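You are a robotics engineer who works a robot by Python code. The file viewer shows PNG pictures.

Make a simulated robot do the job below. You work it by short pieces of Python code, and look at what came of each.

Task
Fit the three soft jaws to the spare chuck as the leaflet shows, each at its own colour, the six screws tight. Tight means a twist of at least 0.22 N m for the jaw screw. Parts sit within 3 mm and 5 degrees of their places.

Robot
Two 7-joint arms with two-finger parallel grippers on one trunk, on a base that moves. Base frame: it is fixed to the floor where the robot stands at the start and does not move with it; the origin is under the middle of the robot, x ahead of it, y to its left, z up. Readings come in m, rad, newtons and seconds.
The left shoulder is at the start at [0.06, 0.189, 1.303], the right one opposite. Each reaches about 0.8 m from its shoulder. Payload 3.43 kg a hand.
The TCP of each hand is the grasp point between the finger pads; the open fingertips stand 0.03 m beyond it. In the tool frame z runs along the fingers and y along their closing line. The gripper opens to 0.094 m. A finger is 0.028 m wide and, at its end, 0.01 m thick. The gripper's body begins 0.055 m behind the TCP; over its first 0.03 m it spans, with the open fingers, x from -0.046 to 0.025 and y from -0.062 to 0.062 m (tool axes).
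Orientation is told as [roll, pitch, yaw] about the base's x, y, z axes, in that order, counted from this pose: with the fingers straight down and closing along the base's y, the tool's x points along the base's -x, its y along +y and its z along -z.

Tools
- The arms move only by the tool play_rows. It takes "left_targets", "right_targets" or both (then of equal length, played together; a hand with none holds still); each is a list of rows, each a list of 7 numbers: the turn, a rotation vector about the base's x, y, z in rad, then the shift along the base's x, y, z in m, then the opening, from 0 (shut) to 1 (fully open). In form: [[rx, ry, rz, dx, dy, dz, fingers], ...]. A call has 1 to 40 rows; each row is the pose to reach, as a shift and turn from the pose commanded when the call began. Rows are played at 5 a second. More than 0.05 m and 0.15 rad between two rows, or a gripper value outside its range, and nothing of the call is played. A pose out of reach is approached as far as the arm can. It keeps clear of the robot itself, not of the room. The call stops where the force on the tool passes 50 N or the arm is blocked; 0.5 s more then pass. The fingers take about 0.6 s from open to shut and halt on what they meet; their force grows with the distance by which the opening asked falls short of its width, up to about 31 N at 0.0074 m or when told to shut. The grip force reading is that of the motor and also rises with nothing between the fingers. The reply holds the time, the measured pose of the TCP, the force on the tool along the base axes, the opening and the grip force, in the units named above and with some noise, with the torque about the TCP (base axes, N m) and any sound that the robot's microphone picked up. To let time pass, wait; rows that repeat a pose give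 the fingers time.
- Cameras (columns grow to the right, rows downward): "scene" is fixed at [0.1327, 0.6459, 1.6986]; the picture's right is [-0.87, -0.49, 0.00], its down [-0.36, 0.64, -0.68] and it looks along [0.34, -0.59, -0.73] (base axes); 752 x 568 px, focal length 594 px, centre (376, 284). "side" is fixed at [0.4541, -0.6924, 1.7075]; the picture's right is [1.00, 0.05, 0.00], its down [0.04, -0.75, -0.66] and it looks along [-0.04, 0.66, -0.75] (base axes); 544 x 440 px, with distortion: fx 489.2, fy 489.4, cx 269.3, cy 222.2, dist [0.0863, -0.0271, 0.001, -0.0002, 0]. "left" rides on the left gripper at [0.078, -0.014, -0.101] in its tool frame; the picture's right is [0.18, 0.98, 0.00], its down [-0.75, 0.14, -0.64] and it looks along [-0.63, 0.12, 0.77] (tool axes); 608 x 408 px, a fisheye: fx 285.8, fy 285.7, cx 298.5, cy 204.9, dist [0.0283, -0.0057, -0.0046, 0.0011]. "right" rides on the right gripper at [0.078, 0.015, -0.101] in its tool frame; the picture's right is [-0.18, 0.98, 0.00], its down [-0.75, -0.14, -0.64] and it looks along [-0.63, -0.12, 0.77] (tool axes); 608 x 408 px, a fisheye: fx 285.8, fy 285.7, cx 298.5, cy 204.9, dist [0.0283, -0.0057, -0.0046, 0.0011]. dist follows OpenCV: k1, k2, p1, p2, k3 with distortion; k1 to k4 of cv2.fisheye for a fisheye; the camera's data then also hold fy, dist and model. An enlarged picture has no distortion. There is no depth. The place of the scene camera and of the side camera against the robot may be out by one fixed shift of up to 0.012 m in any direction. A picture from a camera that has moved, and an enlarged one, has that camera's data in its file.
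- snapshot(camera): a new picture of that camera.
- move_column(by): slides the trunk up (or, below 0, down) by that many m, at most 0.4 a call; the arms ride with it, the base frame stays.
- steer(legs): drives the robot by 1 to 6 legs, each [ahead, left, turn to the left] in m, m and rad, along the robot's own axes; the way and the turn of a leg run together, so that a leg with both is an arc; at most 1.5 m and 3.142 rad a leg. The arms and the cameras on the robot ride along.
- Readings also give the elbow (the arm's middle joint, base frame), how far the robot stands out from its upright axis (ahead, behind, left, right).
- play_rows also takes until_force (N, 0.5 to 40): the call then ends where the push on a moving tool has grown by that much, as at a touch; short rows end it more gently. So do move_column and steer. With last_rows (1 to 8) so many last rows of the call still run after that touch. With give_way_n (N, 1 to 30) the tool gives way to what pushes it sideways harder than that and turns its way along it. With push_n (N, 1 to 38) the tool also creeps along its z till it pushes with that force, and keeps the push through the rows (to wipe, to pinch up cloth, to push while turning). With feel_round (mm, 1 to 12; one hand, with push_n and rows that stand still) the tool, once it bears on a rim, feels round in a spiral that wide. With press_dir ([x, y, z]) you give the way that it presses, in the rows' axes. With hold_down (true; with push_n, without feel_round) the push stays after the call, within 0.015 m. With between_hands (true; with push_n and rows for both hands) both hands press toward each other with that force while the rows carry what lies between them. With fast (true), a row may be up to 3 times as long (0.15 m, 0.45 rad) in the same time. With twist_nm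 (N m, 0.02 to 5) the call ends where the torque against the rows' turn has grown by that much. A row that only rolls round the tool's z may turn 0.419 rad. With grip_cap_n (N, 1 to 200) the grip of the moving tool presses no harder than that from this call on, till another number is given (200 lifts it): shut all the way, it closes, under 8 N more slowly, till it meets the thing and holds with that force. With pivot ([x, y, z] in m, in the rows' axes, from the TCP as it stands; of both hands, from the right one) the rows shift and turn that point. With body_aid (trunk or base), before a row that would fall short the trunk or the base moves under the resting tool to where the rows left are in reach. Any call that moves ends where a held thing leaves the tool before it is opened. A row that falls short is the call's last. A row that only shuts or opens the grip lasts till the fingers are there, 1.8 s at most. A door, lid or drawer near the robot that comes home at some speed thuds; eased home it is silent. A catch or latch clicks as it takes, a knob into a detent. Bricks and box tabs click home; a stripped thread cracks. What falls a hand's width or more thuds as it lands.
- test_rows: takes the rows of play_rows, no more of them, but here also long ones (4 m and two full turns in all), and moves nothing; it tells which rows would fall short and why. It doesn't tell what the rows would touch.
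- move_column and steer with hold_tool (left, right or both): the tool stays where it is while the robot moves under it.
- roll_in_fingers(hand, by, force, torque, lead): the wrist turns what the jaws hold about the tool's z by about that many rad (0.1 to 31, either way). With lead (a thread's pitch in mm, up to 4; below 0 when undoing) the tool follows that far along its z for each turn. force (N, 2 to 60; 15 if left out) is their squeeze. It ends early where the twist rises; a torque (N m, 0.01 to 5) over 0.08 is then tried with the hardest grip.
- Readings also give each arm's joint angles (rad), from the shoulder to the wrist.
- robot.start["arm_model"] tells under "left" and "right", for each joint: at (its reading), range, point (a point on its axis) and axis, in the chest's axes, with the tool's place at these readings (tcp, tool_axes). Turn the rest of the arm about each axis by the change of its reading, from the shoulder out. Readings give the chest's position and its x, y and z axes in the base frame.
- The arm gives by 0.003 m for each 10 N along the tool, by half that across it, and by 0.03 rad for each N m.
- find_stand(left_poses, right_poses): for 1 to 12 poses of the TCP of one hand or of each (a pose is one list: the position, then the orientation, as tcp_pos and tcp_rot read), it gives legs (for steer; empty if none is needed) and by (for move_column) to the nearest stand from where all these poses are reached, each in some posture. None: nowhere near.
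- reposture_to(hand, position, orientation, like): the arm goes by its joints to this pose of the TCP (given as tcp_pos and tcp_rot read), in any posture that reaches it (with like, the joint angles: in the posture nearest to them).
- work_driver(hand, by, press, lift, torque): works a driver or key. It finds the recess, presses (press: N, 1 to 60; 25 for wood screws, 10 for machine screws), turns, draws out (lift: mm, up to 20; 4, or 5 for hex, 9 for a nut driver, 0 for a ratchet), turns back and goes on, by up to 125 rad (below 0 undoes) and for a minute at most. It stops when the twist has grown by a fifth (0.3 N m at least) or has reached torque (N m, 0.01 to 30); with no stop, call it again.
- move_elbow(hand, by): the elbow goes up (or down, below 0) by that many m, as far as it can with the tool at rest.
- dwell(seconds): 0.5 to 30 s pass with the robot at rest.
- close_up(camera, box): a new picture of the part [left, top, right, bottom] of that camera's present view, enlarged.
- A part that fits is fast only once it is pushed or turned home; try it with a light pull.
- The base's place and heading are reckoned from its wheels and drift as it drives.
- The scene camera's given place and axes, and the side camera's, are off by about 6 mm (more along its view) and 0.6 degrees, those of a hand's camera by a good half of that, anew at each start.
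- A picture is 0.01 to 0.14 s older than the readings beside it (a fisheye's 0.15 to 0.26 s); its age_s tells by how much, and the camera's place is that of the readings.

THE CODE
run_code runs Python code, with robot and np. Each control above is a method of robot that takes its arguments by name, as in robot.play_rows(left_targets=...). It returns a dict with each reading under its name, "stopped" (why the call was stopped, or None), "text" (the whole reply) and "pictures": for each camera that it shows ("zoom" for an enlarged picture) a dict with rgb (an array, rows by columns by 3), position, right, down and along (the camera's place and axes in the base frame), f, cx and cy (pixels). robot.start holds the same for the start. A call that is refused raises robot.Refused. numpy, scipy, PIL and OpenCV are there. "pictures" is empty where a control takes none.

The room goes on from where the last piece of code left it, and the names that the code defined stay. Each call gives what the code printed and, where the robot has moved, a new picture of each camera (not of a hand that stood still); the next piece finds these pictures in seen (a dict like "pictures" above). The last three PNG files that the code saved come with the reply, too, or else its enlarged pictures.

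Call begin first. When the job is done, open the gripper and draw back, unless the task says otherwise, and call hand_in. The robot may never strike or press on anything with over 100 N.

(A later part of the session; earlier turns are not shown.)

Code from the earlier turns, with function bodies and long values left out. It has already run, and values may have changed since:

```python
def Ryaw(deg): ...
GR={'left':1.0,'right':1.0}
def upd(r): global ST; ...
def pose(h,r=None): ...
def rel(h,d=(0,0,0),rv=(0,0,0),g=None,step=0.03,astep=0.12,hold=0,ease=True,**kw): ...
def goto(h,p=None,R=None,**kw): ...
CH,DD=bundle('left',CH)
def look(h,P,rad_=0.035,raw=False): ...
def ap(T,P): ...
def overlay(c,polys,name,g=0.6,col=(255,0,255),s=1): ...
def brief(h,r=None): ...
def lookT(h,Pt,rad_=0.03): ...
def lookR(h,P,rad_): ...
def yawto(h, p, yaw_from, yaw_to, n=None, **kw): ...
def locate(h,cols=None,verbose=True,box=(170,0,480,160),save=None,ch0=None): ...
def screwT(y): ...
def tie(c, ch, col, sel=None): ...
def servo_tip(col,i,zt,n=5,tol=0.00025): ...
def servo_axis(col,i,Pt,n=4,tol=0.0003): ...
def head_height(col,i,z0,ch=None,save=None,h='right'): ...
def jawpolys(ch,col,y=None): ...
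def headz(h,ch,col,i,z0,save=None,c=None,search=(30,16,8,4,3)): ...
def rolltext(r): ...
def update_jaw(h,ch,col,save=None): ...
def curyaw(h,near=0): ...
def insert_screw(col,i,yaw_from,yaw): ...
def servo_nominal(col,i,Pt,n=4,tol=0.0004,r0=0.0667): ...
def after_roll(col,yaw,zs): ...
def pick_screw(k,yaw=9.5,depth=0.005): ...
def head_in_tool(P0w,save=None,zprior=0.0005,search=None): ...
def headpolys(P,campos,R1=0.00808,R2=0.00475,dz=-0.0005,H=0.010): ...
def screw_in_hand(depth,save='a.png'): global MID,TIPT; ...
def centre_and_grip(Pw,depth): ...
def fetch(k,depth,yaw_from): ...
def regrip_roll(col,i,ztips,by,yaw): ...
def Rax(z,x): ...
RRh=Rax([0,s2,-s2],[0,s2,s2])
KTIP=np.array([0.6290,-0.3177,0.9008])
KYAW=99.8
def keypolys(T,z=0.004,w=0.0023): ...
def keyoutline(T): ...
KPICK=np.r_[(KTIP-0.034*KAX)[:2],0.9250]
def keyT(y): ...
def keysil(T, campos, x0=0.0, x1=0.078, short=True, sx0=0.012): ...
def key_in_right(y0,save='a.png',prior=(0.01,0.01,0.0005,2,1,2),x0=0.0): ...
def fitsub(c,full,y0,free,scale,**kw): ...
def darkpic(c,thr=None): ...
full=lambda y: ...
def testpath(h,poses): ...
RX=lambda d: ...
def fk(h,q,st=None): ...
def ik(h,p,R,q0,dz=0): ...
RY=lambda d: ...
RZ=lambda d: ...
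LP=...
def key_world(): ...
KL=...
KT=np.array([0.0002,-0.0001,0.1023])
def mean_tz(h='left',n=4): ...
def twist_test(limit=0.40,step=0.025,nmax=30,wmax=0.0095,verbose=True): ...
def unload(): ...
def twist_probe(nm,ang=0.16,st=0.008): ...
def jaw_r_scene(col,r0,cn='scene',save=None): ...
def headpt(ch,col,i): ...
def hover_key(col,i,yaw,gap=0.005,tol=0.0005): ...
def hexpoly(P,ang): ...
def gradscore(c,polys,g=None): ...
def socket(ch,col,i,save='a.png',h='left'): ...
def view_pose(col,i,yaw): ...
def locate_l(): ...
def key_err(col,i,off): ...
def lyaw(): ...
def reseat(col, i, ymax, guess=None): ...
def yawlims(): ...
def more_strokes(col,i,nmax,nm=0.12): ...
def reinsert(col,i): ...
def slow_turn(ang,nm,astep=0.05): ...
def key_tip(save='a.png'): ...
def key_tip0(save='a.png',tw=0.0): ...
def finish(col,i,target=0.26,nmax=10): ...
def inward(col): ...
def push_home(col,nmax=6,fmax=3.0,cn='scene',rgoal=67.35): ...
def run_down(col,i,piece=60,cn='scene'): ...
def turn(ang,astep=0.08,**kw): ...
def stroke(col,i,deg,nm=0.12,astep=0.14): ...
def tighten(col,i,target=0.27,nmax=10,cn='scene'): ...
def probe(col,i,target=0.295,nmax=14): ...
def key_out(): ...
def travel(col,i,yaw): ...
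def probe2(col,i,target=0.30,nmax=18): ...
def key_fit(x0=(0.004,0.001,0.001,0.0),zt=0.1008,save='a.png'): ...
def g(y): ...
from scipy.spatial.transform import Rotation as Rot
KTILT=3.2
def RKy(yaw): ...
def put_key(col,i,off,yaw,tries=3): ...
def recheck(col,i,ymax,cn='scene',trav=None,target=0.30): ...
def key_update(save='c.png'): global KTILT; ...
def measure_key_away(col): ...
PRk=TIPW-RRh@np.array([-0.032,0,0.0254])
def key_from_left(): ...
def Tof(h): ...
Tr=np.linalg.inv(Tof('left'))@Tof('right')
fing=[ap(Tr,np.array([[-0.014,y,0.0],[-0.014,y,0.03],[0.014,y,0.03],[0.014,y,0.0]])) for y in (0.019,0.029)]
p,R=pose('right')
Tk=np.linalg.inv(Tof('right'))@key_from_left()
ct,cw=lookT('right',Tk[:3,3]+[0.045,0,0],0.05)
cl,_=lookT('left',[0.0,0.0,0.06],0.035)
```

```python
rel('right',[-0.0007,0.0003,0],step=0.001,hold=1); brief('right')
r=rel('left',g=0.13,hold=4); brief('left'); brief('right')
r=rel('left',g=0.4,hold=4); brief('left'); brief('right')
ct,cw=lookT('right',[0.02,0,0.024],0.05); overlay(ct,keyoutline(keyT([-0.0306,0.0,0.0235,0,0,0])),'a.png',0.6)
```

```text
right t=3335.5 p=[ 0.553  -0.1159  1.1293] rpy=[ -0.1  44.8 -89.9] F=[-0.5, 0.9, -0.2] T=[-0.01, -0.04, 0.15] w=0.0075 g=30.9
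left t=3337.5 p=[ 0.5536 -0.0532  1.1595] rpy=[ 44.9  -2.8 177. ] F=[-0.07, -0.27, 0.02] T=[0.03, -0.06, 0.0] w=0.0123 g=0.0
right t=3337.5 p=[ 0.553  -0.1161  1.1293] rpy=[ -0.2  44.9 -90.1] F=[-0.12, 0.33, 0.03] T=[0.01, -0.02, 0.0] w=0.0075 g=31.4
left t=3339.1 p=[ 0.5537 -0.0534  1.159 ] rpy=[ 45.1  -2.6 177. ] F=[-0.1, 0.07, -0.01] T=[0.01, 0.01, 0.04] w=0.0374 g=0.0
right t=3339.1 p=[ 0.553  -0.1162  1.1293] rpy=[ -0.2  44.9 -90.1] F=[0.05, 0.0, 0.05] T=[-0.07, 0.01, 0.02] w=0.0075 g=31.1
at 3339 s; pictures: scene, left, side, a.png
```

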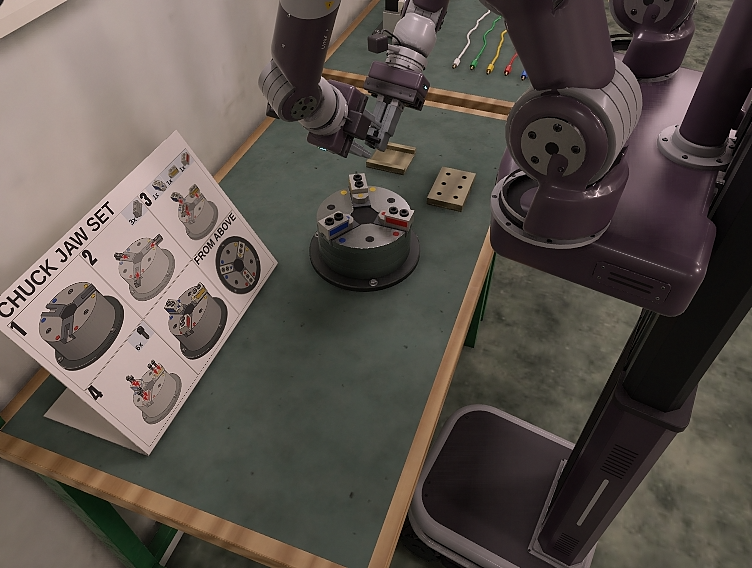

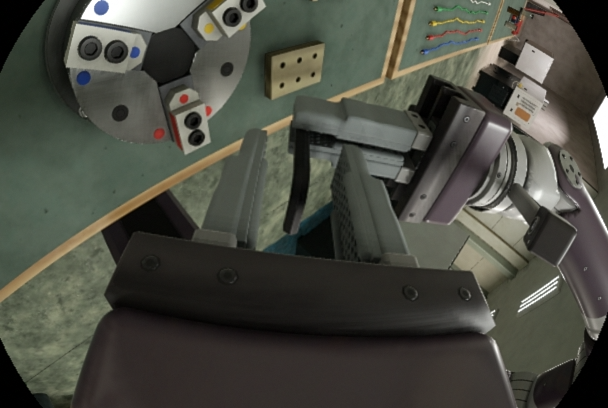

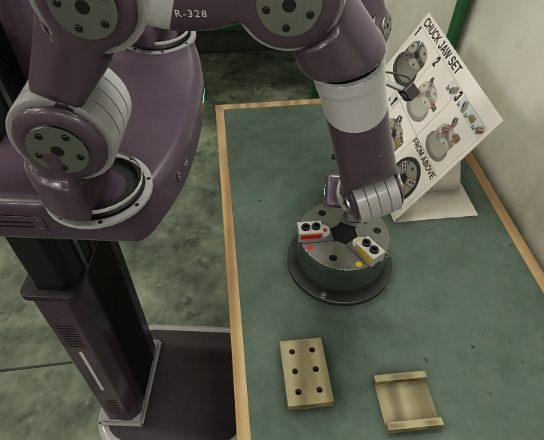

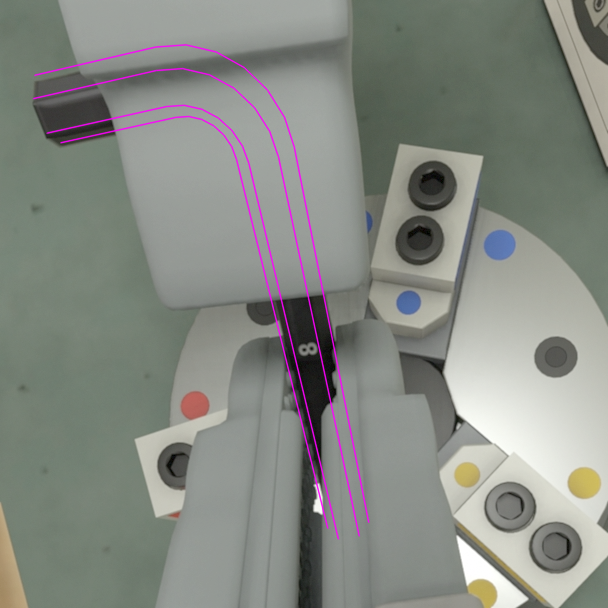

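```python
p,R=pose('left'); r=rel('left',-0.06*R[:,2],step=0.012,until_force=5); brief('left')
assert not r['stopped']
goto('left',LP[2][0],LP[2][1],step=0.03,astep=0.12)
goto('left',LP[1][0]+np.array([0,0,0.02]),LP[1][1],step=0.035,astep=0.12)
goto('left',LP[0][0]+np.array([-0.02,0,0.03]),LP[0][1],step=0.035,astep=0.12); brief('left')
yawto('left',[0.42,0.40,1.17],lyaw(),20); brief('left'); brief('right')
ct,cw=lookT('right',[0.03,0,0.024],0.045)
yk,q=fitsub(ct,lambda y:keypolys(keyT(y)),[-0.0306,0.0,0.0235,0,0,0],[0,1,3,5],[1e-3]*3+[1]*3,search=(10,6,4,3),minmag=1.0,gamma=0.5); print(yk,q)
overlay(ct,keyoutline(keyT(yk)),'a.png',0.6)
```

```text
left t=3345.0 p=[ 0.5578 -0.011   1.2033] rpy=[ 45.1  -2.6 177. ] F=[-0.8, -0.5, 0.3] T=[0.02, -0.01, -0.03] w=0.0374 g=0.0
left t=3351.0 p=[0.4808 0.25   1.1711] rpy=[-0.3 -0.2 90. ] F=[-0.8, 1.4, 0.1] T=[0.05, -0.01, 0.0] w=0.0374 g=0.1
left t=3354.4 p=[0.4213 0.3996 1.1694] rpy=[ 0.1  0.3 19.8] F=[0.0, -0.6, 0.6] T=[0.0, -0.02, 0.02] w=0.0374 g=0.0
right t=3354.4 p=[ 0.5509 -0.1152  1.1292] rpy=[ -0.2  44.7 -90.2] F=[-0.1, 0.2, -0.5] T=[-0.03, 0.01, -0.01] w=0.0075 g=30.8
[-0.0315 -0.0017  0.0235 -1.3734  0.     -0.1614] (252, 328, 0.97)
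at 3355 s; pictures: scene, left, side, a.png
```

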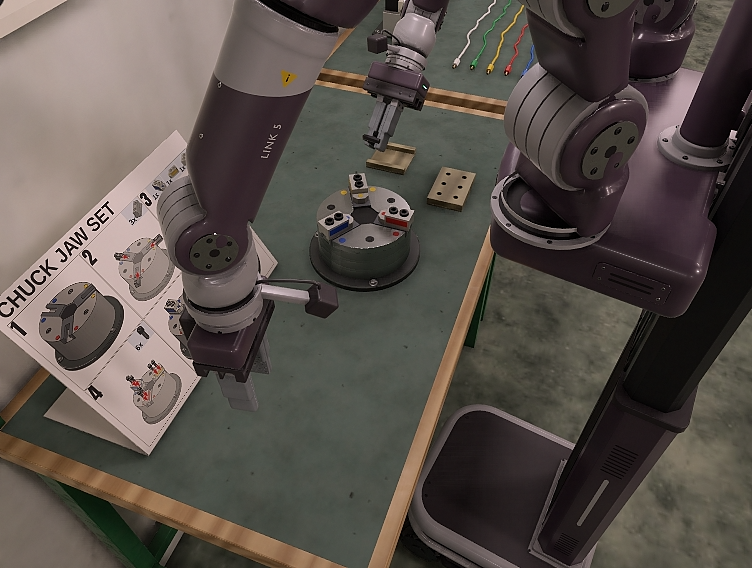

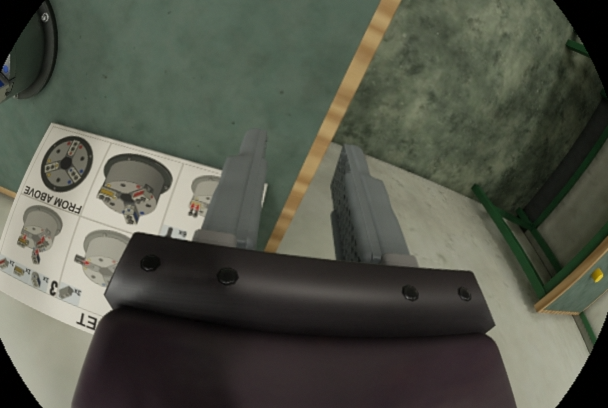

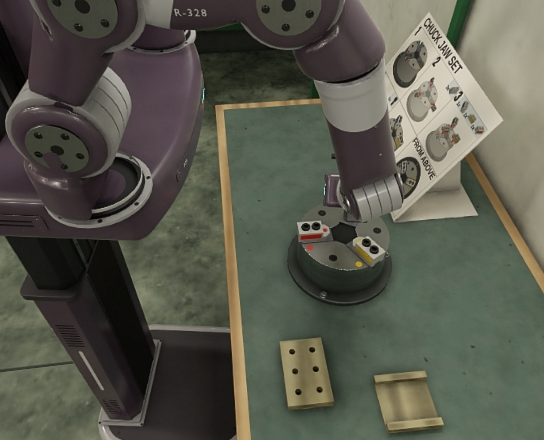

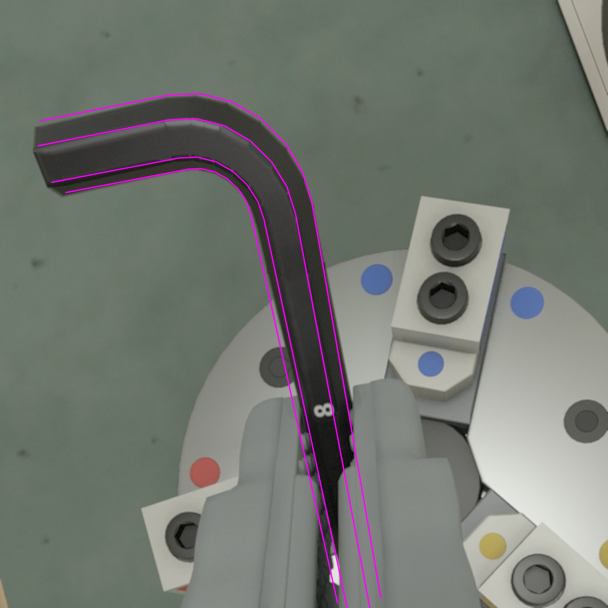

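```python
KY2=np.array([-0.0312,0.0,0.0235,0,0,0])
goto('right',[0.55,-0.21,1.16],RX(25)@Ryaw(-90),step=0.025,astep=0.1)
goto('right',[0.55,-0.28,1.13],Ryaw(-90),step=0.025,astep=0.1); brief('right')
yawto('right',[0.60,-0.33,1.08],-90,99.8); brief('right')
Rk=Ryaw(KYAW); PK=KTIP-Rk@KY2[:3]; print(PK,KPICK)
goto('right',PK+[0,0,0.05],Rk,step=0.02,hold=2); brief('right')
Thome=np.eye(4); Thome[:3,:3]=Rk@keyT(KY2)[:3,:3]; Thome[:3,3]=KTIP
c=lookR('right',KTIP+[0.005,-0.045,0.02],0.07); overlay(c,keyoutline(Thome),'a.png',0.6)
c=look('side',KTIP+[0.005,-0.045,0.02],0.08); overlay(c,keyoutline(Thome)+keyoutline(Tof('right')@keyT(KY2)),'b.png',0.6)
```

```text
right t=3360.9 p=[ 0.5511 -0.2797  1.1304] rpy=[  0.3   0.2 -90.1] F=[-0.2, 0.0, -0.7] T=[-0.02, 0.04, 0.01] w=0.0075 g=31.0
right t=3368.0 p=[ 0.6    -0.3294  1.0794] rpy=[  0.5   0.  100. ] F=[0.1, -0.1, -0.7] T=[-0.04, -0.05, -0.02] w=0.0075 g=30.9
[ 0.6343 -0.3484  0.9243] [ 0.6348 -0.3512  0.925 ]
right t=3370.2 p=[ 0.6345 -0.348   0.9746] rpy=[ -0.1   0.  100. ] F=[0.51, -0.04, -0.2] T=[-0.03, 0.03, -0.01] w=0.0075 g=31.1
at 3371 s; pictures: scene, right, side, a.png, b.png
```

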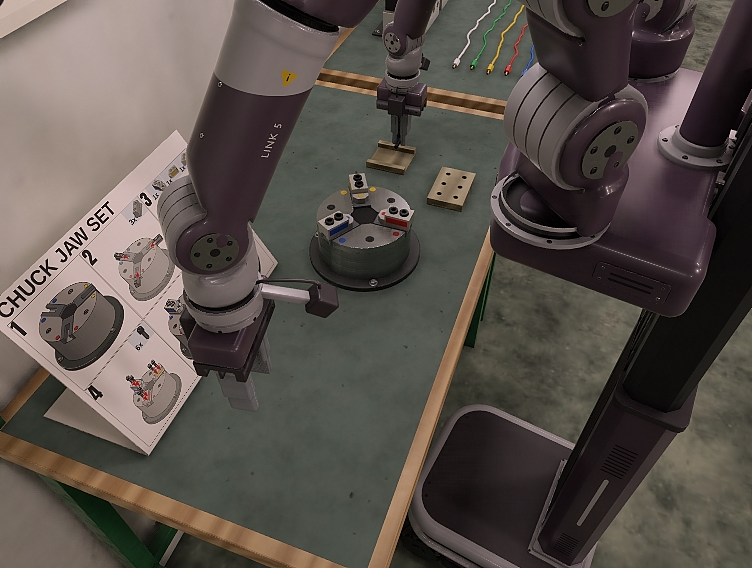

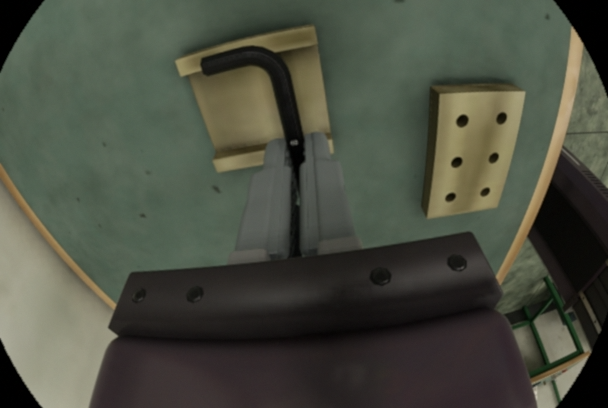

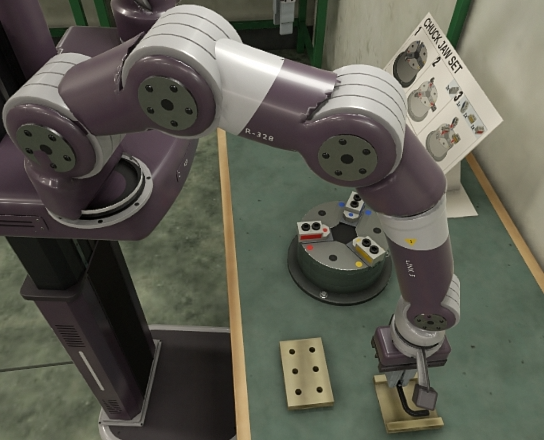

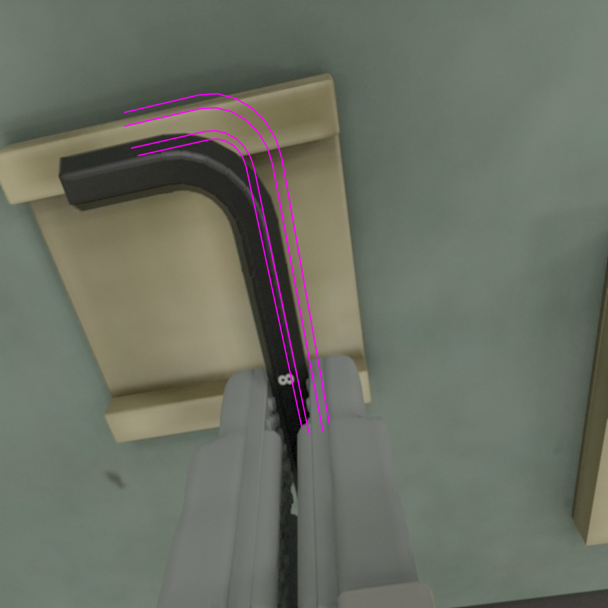

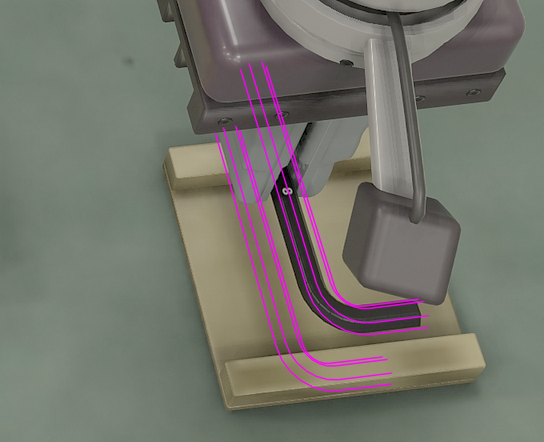

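```python
c=lookR('right',KTIP+[0.005,-0.045,0.02],0.075)
a=np.radians(KYAW); ex=-np.array([np.cos(a),np.sin(a),0]); ey=np.array([np.sin(a),-np.cos(a),0])
def rails(y):
    # y: near in/out, far in/out (along ex from KTIP), side lo/hi, z, dyaw
    b=a+np.radians(y[7]); e1=-np.array([np.cos(b),np.sin(b),0]); e2=np.array([np.sin(b),-np.cos(b),0])
    P=lambda u,v:np.r_[(KTIP+u*e1+v*e2)[:2],y[6]]
    return [np.array([P(y[0],y[4]),P(y[1],y[4]),P(y[1],y[5]),P(y[0],y[5]),P(y[0],y[4])]),np.array([P(y[2],y[4]),P(y[3],y[4]),P(y[3],y[5]),P(y[2],y[5]),P(y[2],y[4])])]
y0=[0.005,0.017,0.081,0.093,-0.018,0.058,0.897,0]
overlay(c,rails(y0),'a.png',0.6)
cs=look('side',KTIP+[0.025,-0.045,0.0],0.07); overlay(cs,rails(y0),'b.png',0.6)
cc=look('scene',KTIP+[0.025,-0.045,0.01],0.07); overlay(cc,rails(y0),'c.png',0.6)
```

```text
at 3374 s; pictures: a.png, b.png, c.png
```

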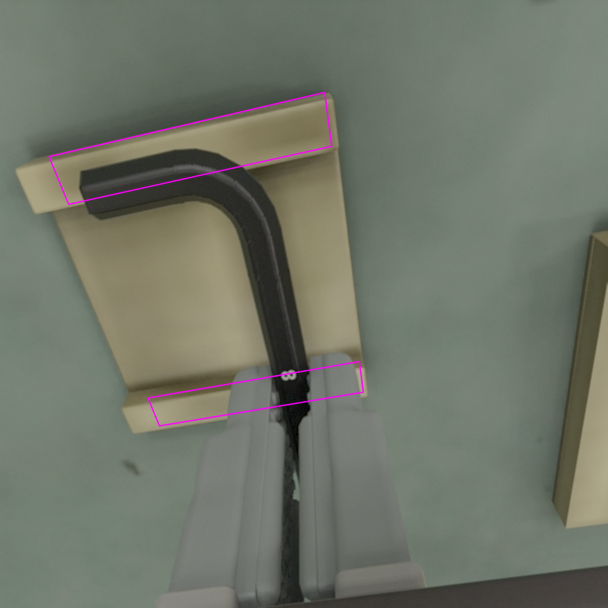

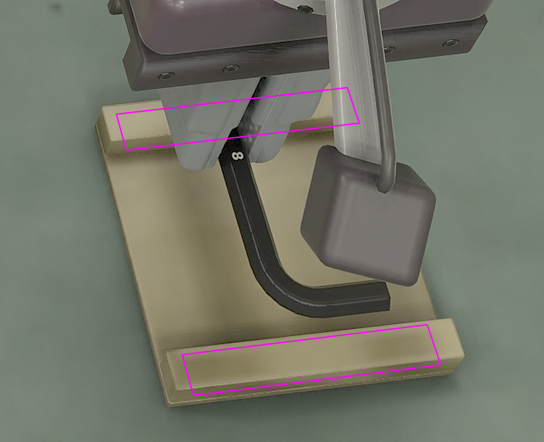

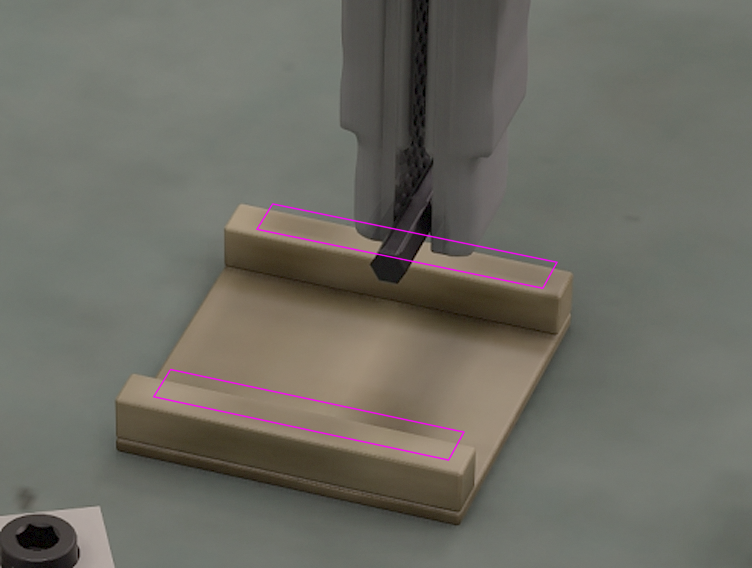

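```python
PK2=PK+0.0004*ex
goto('right',PK2+[0,0,0.012],Rk,step=0.01,hold=2); brief('right')
p,R=pose('right'); e=PK2-p; print(np.round(e*1000,1))
if np.linalg.norm(e[:2])>0.0006: rel('right',np.r_[e[:2],0],step=0.002,hold=1)
r=rel('right',[0,0,-0.014],step=0.001,ease=False,until_force=2.5); brief('right')
T,F=mean_tz('right',3); print(T,F, np.round((pose('right')[0]-PK2)*1000,1))
c=lookR('right',KTIP+[0.01,-0.055,0.0],0.055); overlay(c,rails([0.0045,0.0165,0.081,0.0925,-0.02,0.066,0.897,0]),'a.png',0.6)
cc=look('scene',KTIP+[0.025,-0.045,0.01],0.07); overlay(cc,[],'c.png',0.6)
cs=look('side',KTIP+[0.025,-0.045,0.0],0.07); overlay(cs,[],'b.png',0.6)
```

```text
right t=3379.1 p=[ 0.6334 -0.3486  0.9371] rpy=[ 0.   0.  99.5] F=[0.09, -0.33, -0.24] T=[0.0, 0.04, 0.03] w=0.0075 g=31.4
[  1.   -0.2 -12.8]
right t=3382.9 p=[ 0.6351 -0.3492  0.9231] rpy=[ 0.   0.  99.5] F=[-0.6, 0.6, -1.2] T=[-0.04, -0.01, 0.03] w=0.0075 g=31.0
[ 0.0067 -0.0033  0.    ] [ 0.08   -0.05   -0.2433] [ 0.9 -0.5 -1.2]
at 3386 s; pictures: scene, right, side, a.png, c.png, b.png
```

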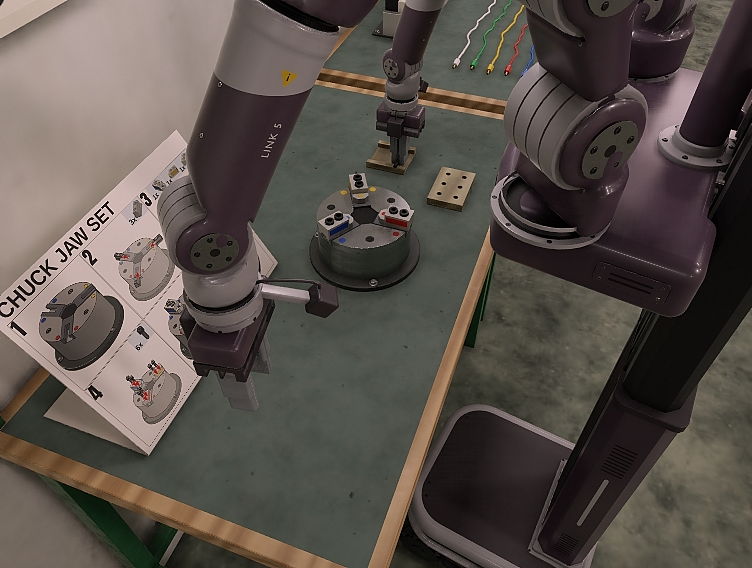

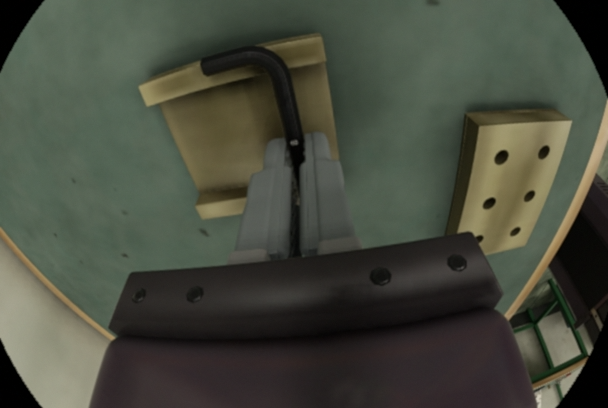

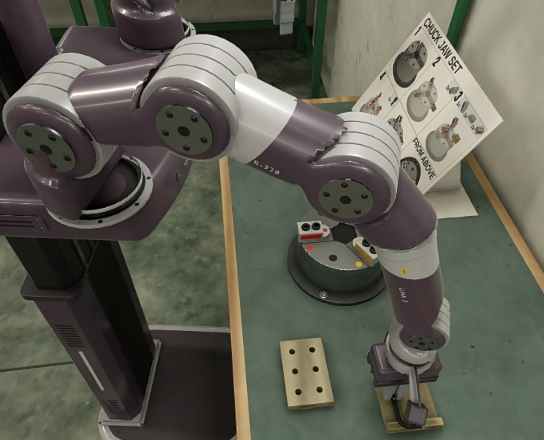

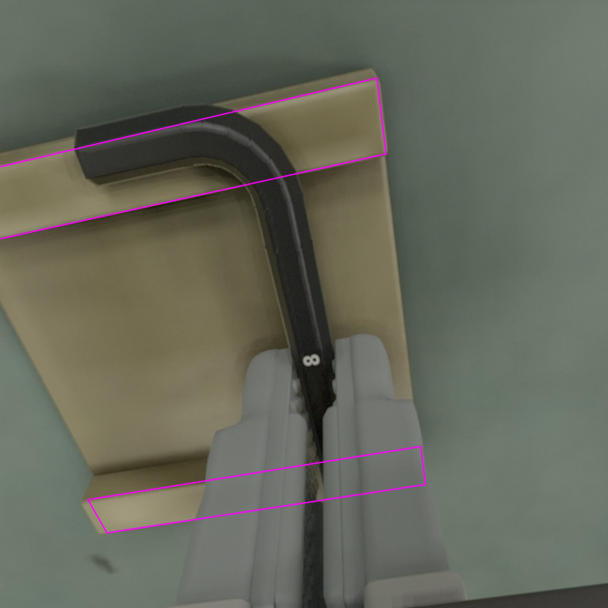

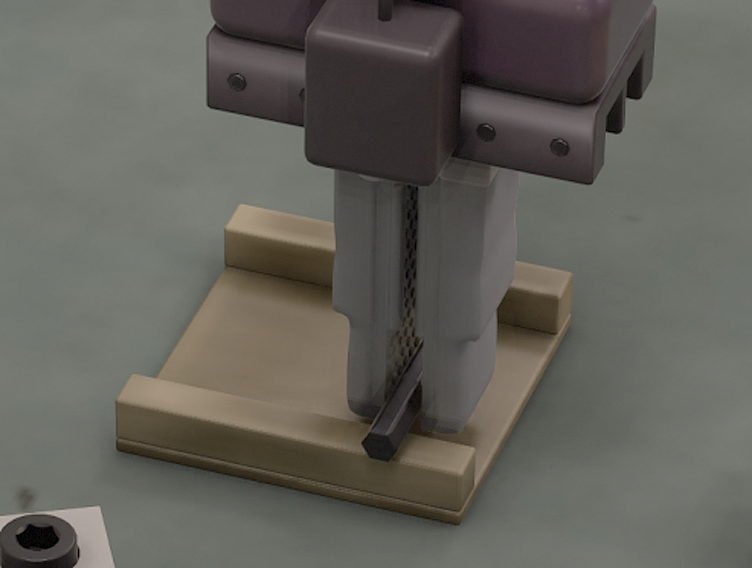

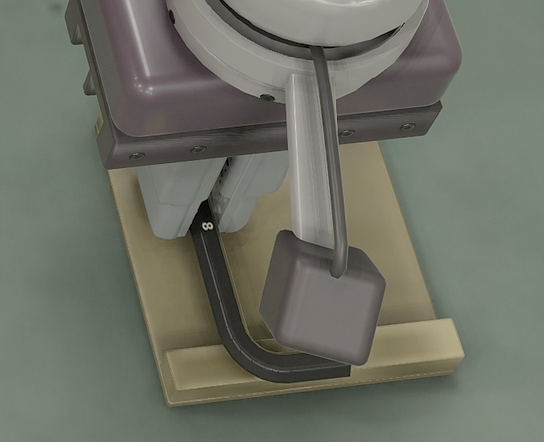

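```python
r=rel('right',np.r_[-0.0005*ex[:2],-0.004],step=0.0006,ease=False,until_force=2.0); brief('right')
T,F=mean_tz('right',3); print(T,F, np.round((pose('right')[0]-PK2)*1000,1))
cc=look('scene',KTIP+[0.01,-0.02,0.01],0.04); overlay(cc,[],'c.png',0.6)
```

```text
right t=3389.8 p=[ 0.6351 -0.3496  0.9231] rpy=[ 0.  -0.1 99.5] F=[-0.4, 1.3, -1.0] T=[0.01, -0.04, 0.0] w=0.0075 g=30.8 | stopped in row 3 (right hand): the force on the tool changed by as much as was asked; the commanded pose now lies on the row's line, as far along as the tool got
[0.0033 0.0267 0.0033] [ 0.1633 -0.0633 -0.28  ] [ 0.7 -0.8 -1.2]
at 3392 s; pictures: scene, side, c.png
```

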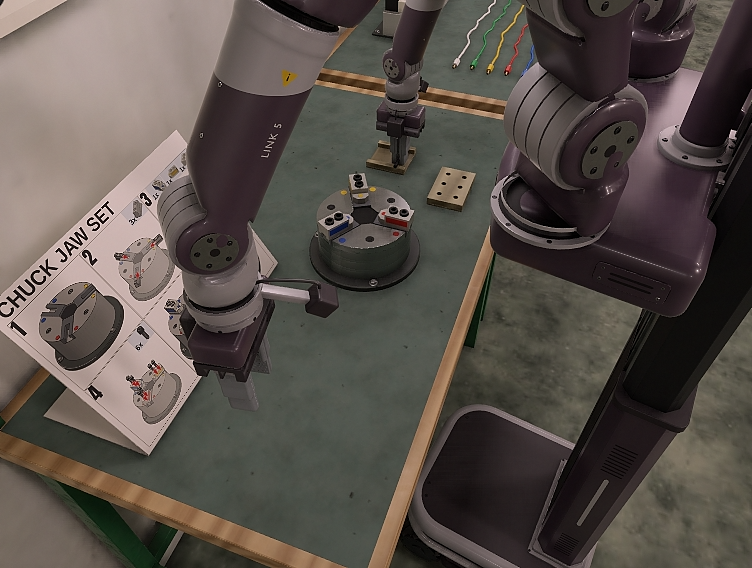

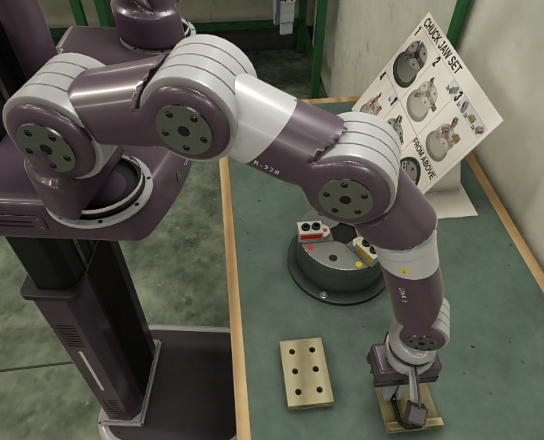

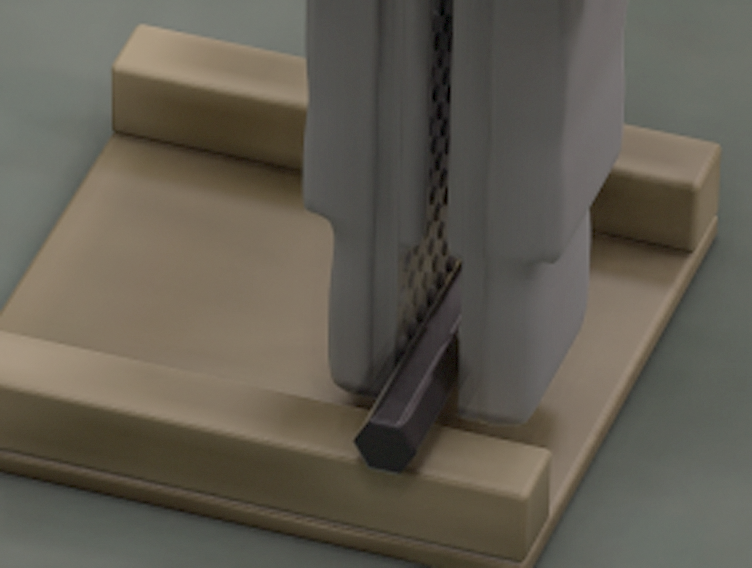

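```python
for k in range(4):
    rel('right',[0,0,-0.001],step=0.001,hold=1); T,F=mean_tz('right',2); print(np.round(T,2),np.round(F,2), np.round((pose('right')[0]-PK2)*1000,1))
    if F[2]>0.8: break
cc=look('scene',KTIP+[0.01,-0.02,0.01],0.04); overlay(cc,[],'c.png',0.6)
c=lookR('right',KTIP+[0.02,-0.07,0.0],0.04); overlay(c,[],'a.png',0.6)
```

```text
[ 0.02 -0.04  0.02] [0.24 0.04 1.98] [ 0.8 -0.8 -1.3]
at 3397 s; pictures: scene, side, c.png, a.png
```

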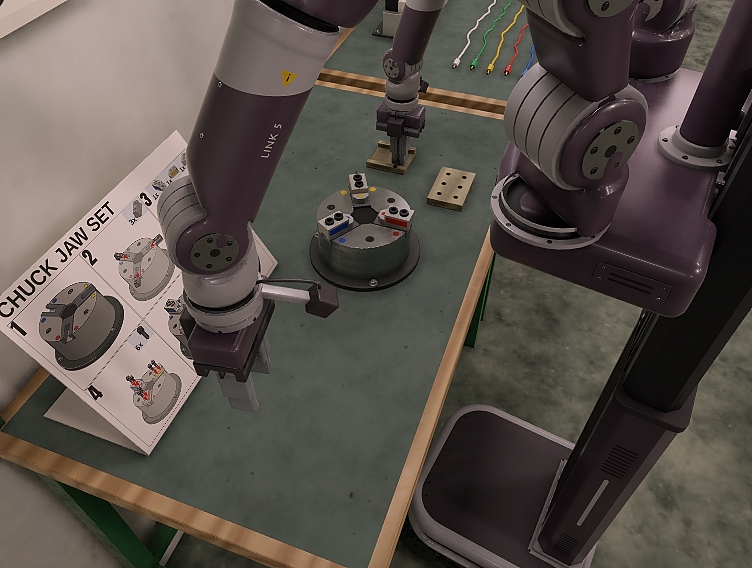

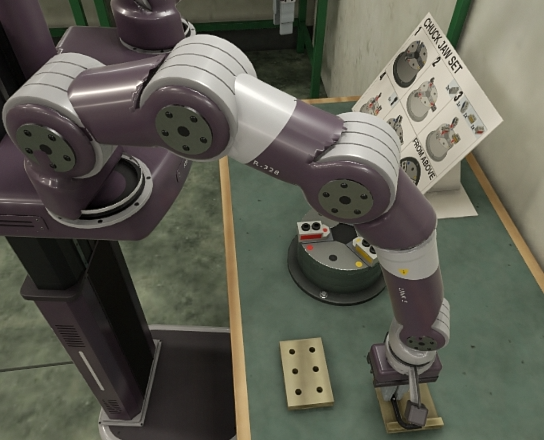

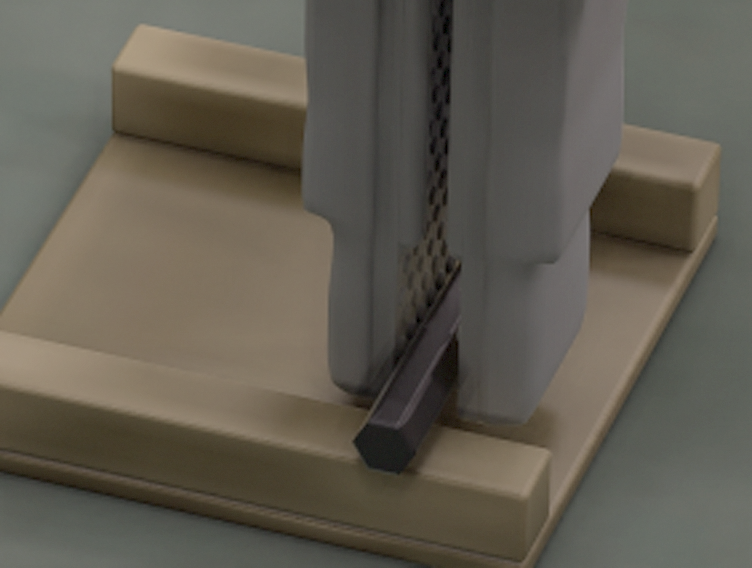

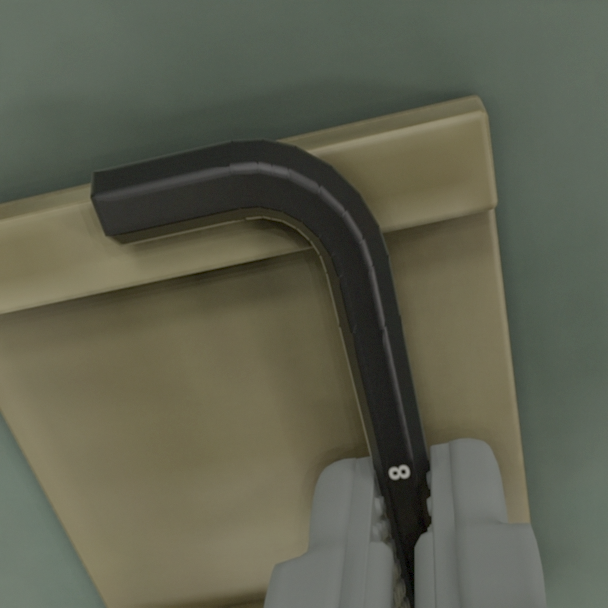

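```python
rows=[[0,0,0,0,0,0,g] for g in (0.04,0.07,0.09,0.11,0.13,0.15,0.18,0.22,0.22,0.22)]
r=upd(robot.play_rows(right_targets=rows)); GR['right']=0.22; brief('right'); print([l for l in r['text'].split('\n') if 'sound' in l or 'thud' in l])
r=rel('right',[0,0,0.06],step=0.008,until_force=4); brief('right')
c=lookR('right',KTIP+[0.01,-0.055,0.0],0.06); overlay(c,keyoutline(Thome),'a.png',0.6)
cc=look('scene',KTIP+[0.025,-0.045,0.01],0.07); overlay(cc,[],'c.png',0.6)
```

```text
right t=3403.2 p=[ 0.6353 -0.3499  0.9219] rpy=[ 0.   0.2 99.5] F=[0.01, -0.13, 0.43] T=[0.01, -0.03, 0.01] w=0.0213 g=0.1
[]
right t=3406.2 p=[ 0.6353 -0.3495  0.9833] rpy=[ 0.   0.2 99.5] F=[-0.3, 0.2, 0.9] T=[-0.02, 0.03, 0.03] w=0.0213 g=0.1
at 3407 s; pictures: scene, right, side, a.png, c.png
```

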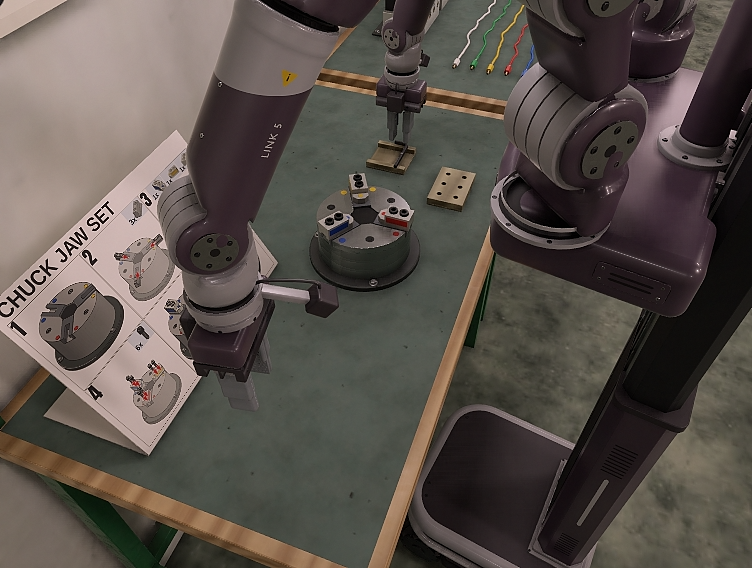

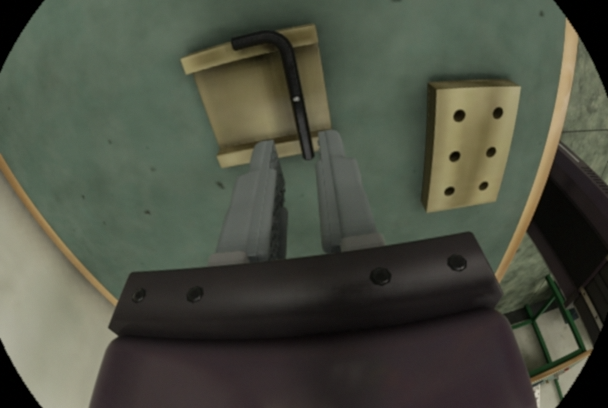

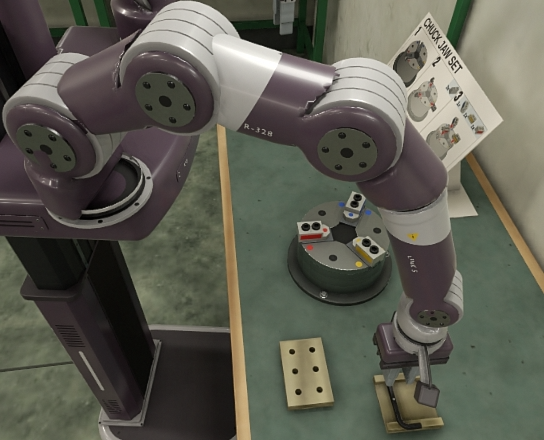

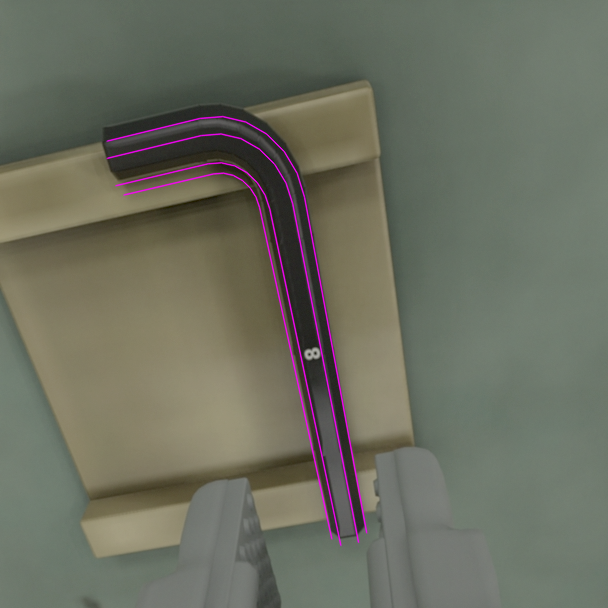

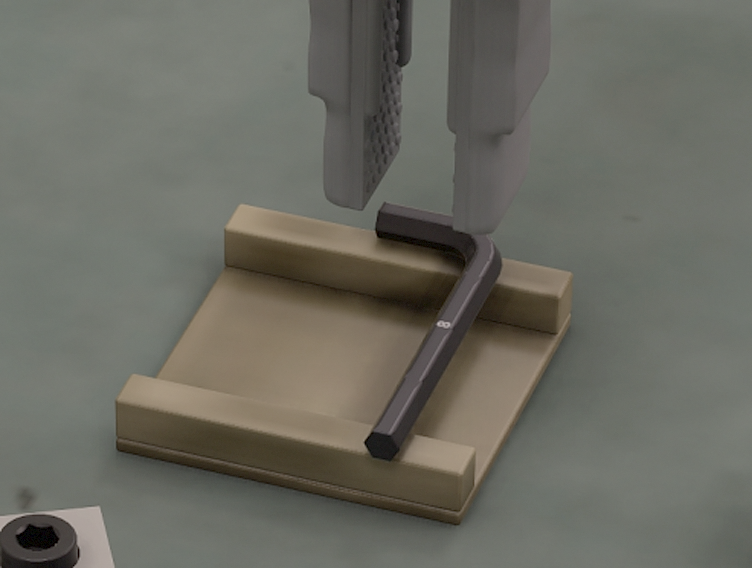

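```python
rel('right',[0,0,0.15],step=0.03)
yawto('right',[0.56,-0.17,1.15],99.8,-90,hold=2); brief('right')
ch=locate('right',box=(170,0,480,200),save=None)
for col in 'bry': update_jaw('right',ch,col)
c=lookR('right',CH[:3]+[0,0,0.015],0.105); overlay(c,[],'a.png',0.7)
cc=look('scene',CH[:3]+[0,0,0.0],0.11); overlay(cc,[],'b.png',0.7)
z=robot.close_up(camera='scene',box=[0,120,300,460])['pictures']['zoom']
from PIL import Image; Image.fromarray(z['rgb']).save('c.png')
print(jaw_r_scene('b',0.067)[0], jaw_r_scene('r',0.067)[0])
```

```text
right t=3418.3 p=[ 0.5611 -0.1692  1.1498] rpy=[ -0.2   0.1 -90.2] F=[-0.33, 0.15, -0.1] T=[0.01, 0.04, 0.0] w=0.0213 g=0.0
locate [ 2.6859  1.3322 -0.03  ] 0.01 (221, 312, 0.25)
Traceback (most recent call last):
  File "code64", line 3, in update_jaw
    c=lookR(h,chuckpt(ch,col,0.062,0,0.026),0.03)
  File "code28", line 8, in lookR
    c=look(h,P,rad_); p,R=pose(h); M=MOUNT[h]; return withmount(c,p,R,M['t'],M['R'])
  File "code21", line 22, in look
    z=zoom(h,np.round(box))
  File "code9", line 8, in zoom
    r=robot.close_up(camera=camera,box=[float(x) for x in box]); return r['pictures']['zoom']
Refused: -69.0 is not a number from 0 to 408
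at 3420 s; pictures: scene, right, side, 3419_zoom.png
```

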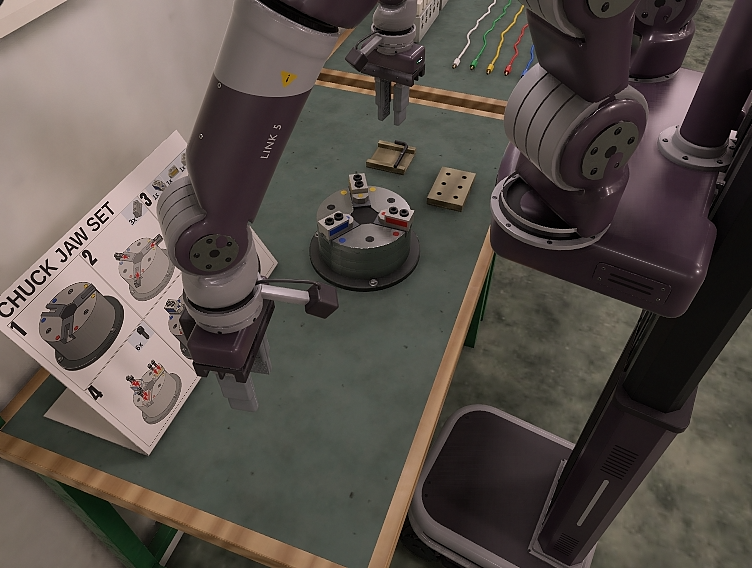

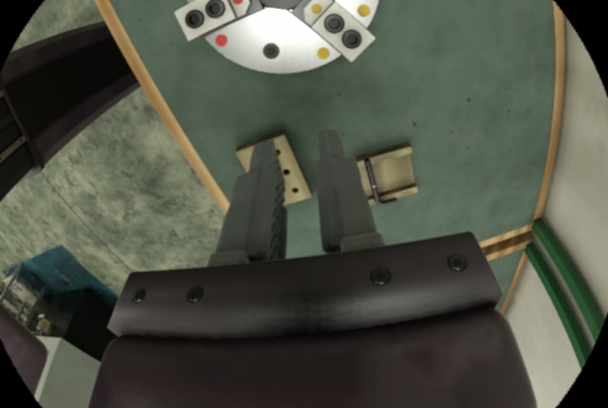

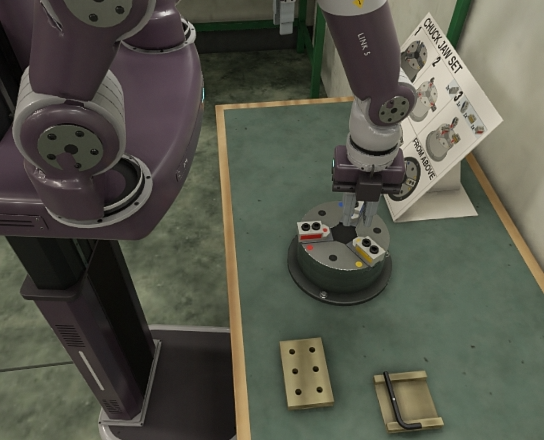

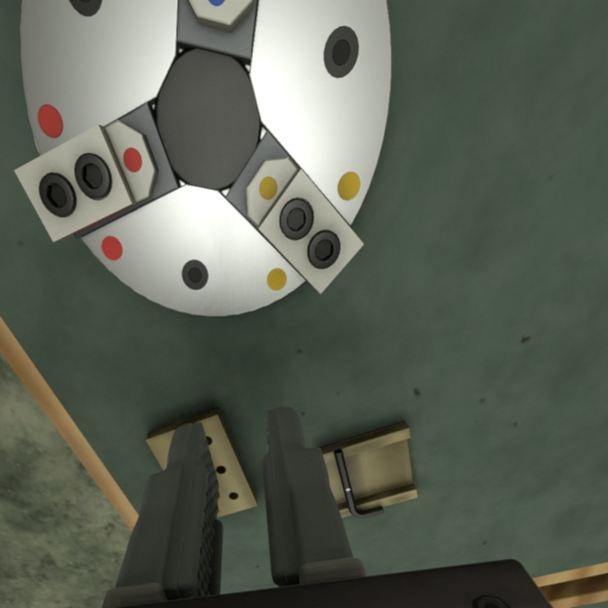

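```python
goto('right',[0.565,-0.085,1.15],Ryaw(-90),hold=2); brief('right')
ch=locate('right',box=(170,0,430,200),save=None)
for col in 'bry': update_jaw('right',ch,col)
c=lookR('right',CH[:3]+[0,0,0.015],0.10); overlay(c,[],'a.png',0.7)
cc=look('scene',CH[:3]+[0,0,0.0],0.11); overlay(cc,[],'b.png',0.7)
z=robot.close_up(camera='side',box=[345,10,510,230])['pictures']['zoom']
from PIL import Image; Image.fromarray(z['rgb']).save('c.png')
```

```text
right t=3424.2 p=[ 0.563  -0.0849  1.1494] rpy=[  0.2   0.  -90.2] F=[0.27, 0.47, -0.18] T=[0.02, 0.01, 0.01] w=0.0213 g=0.1
locate [ 2.4033  0.2753 -0.2283] -0.1 (241, 312, 0.25)
  jaw b [67.36  0.03 -0.58] (166, 175, 0.23)
  jaw r [67.27 -0.53 -0.73] (166, 175, 0.23)
  jaw y [66.93 -0.13 -0.63] (166, 175, 0.02)
at 3427 s; pictures: scene, right, side, a.png, b.png, c.png
```

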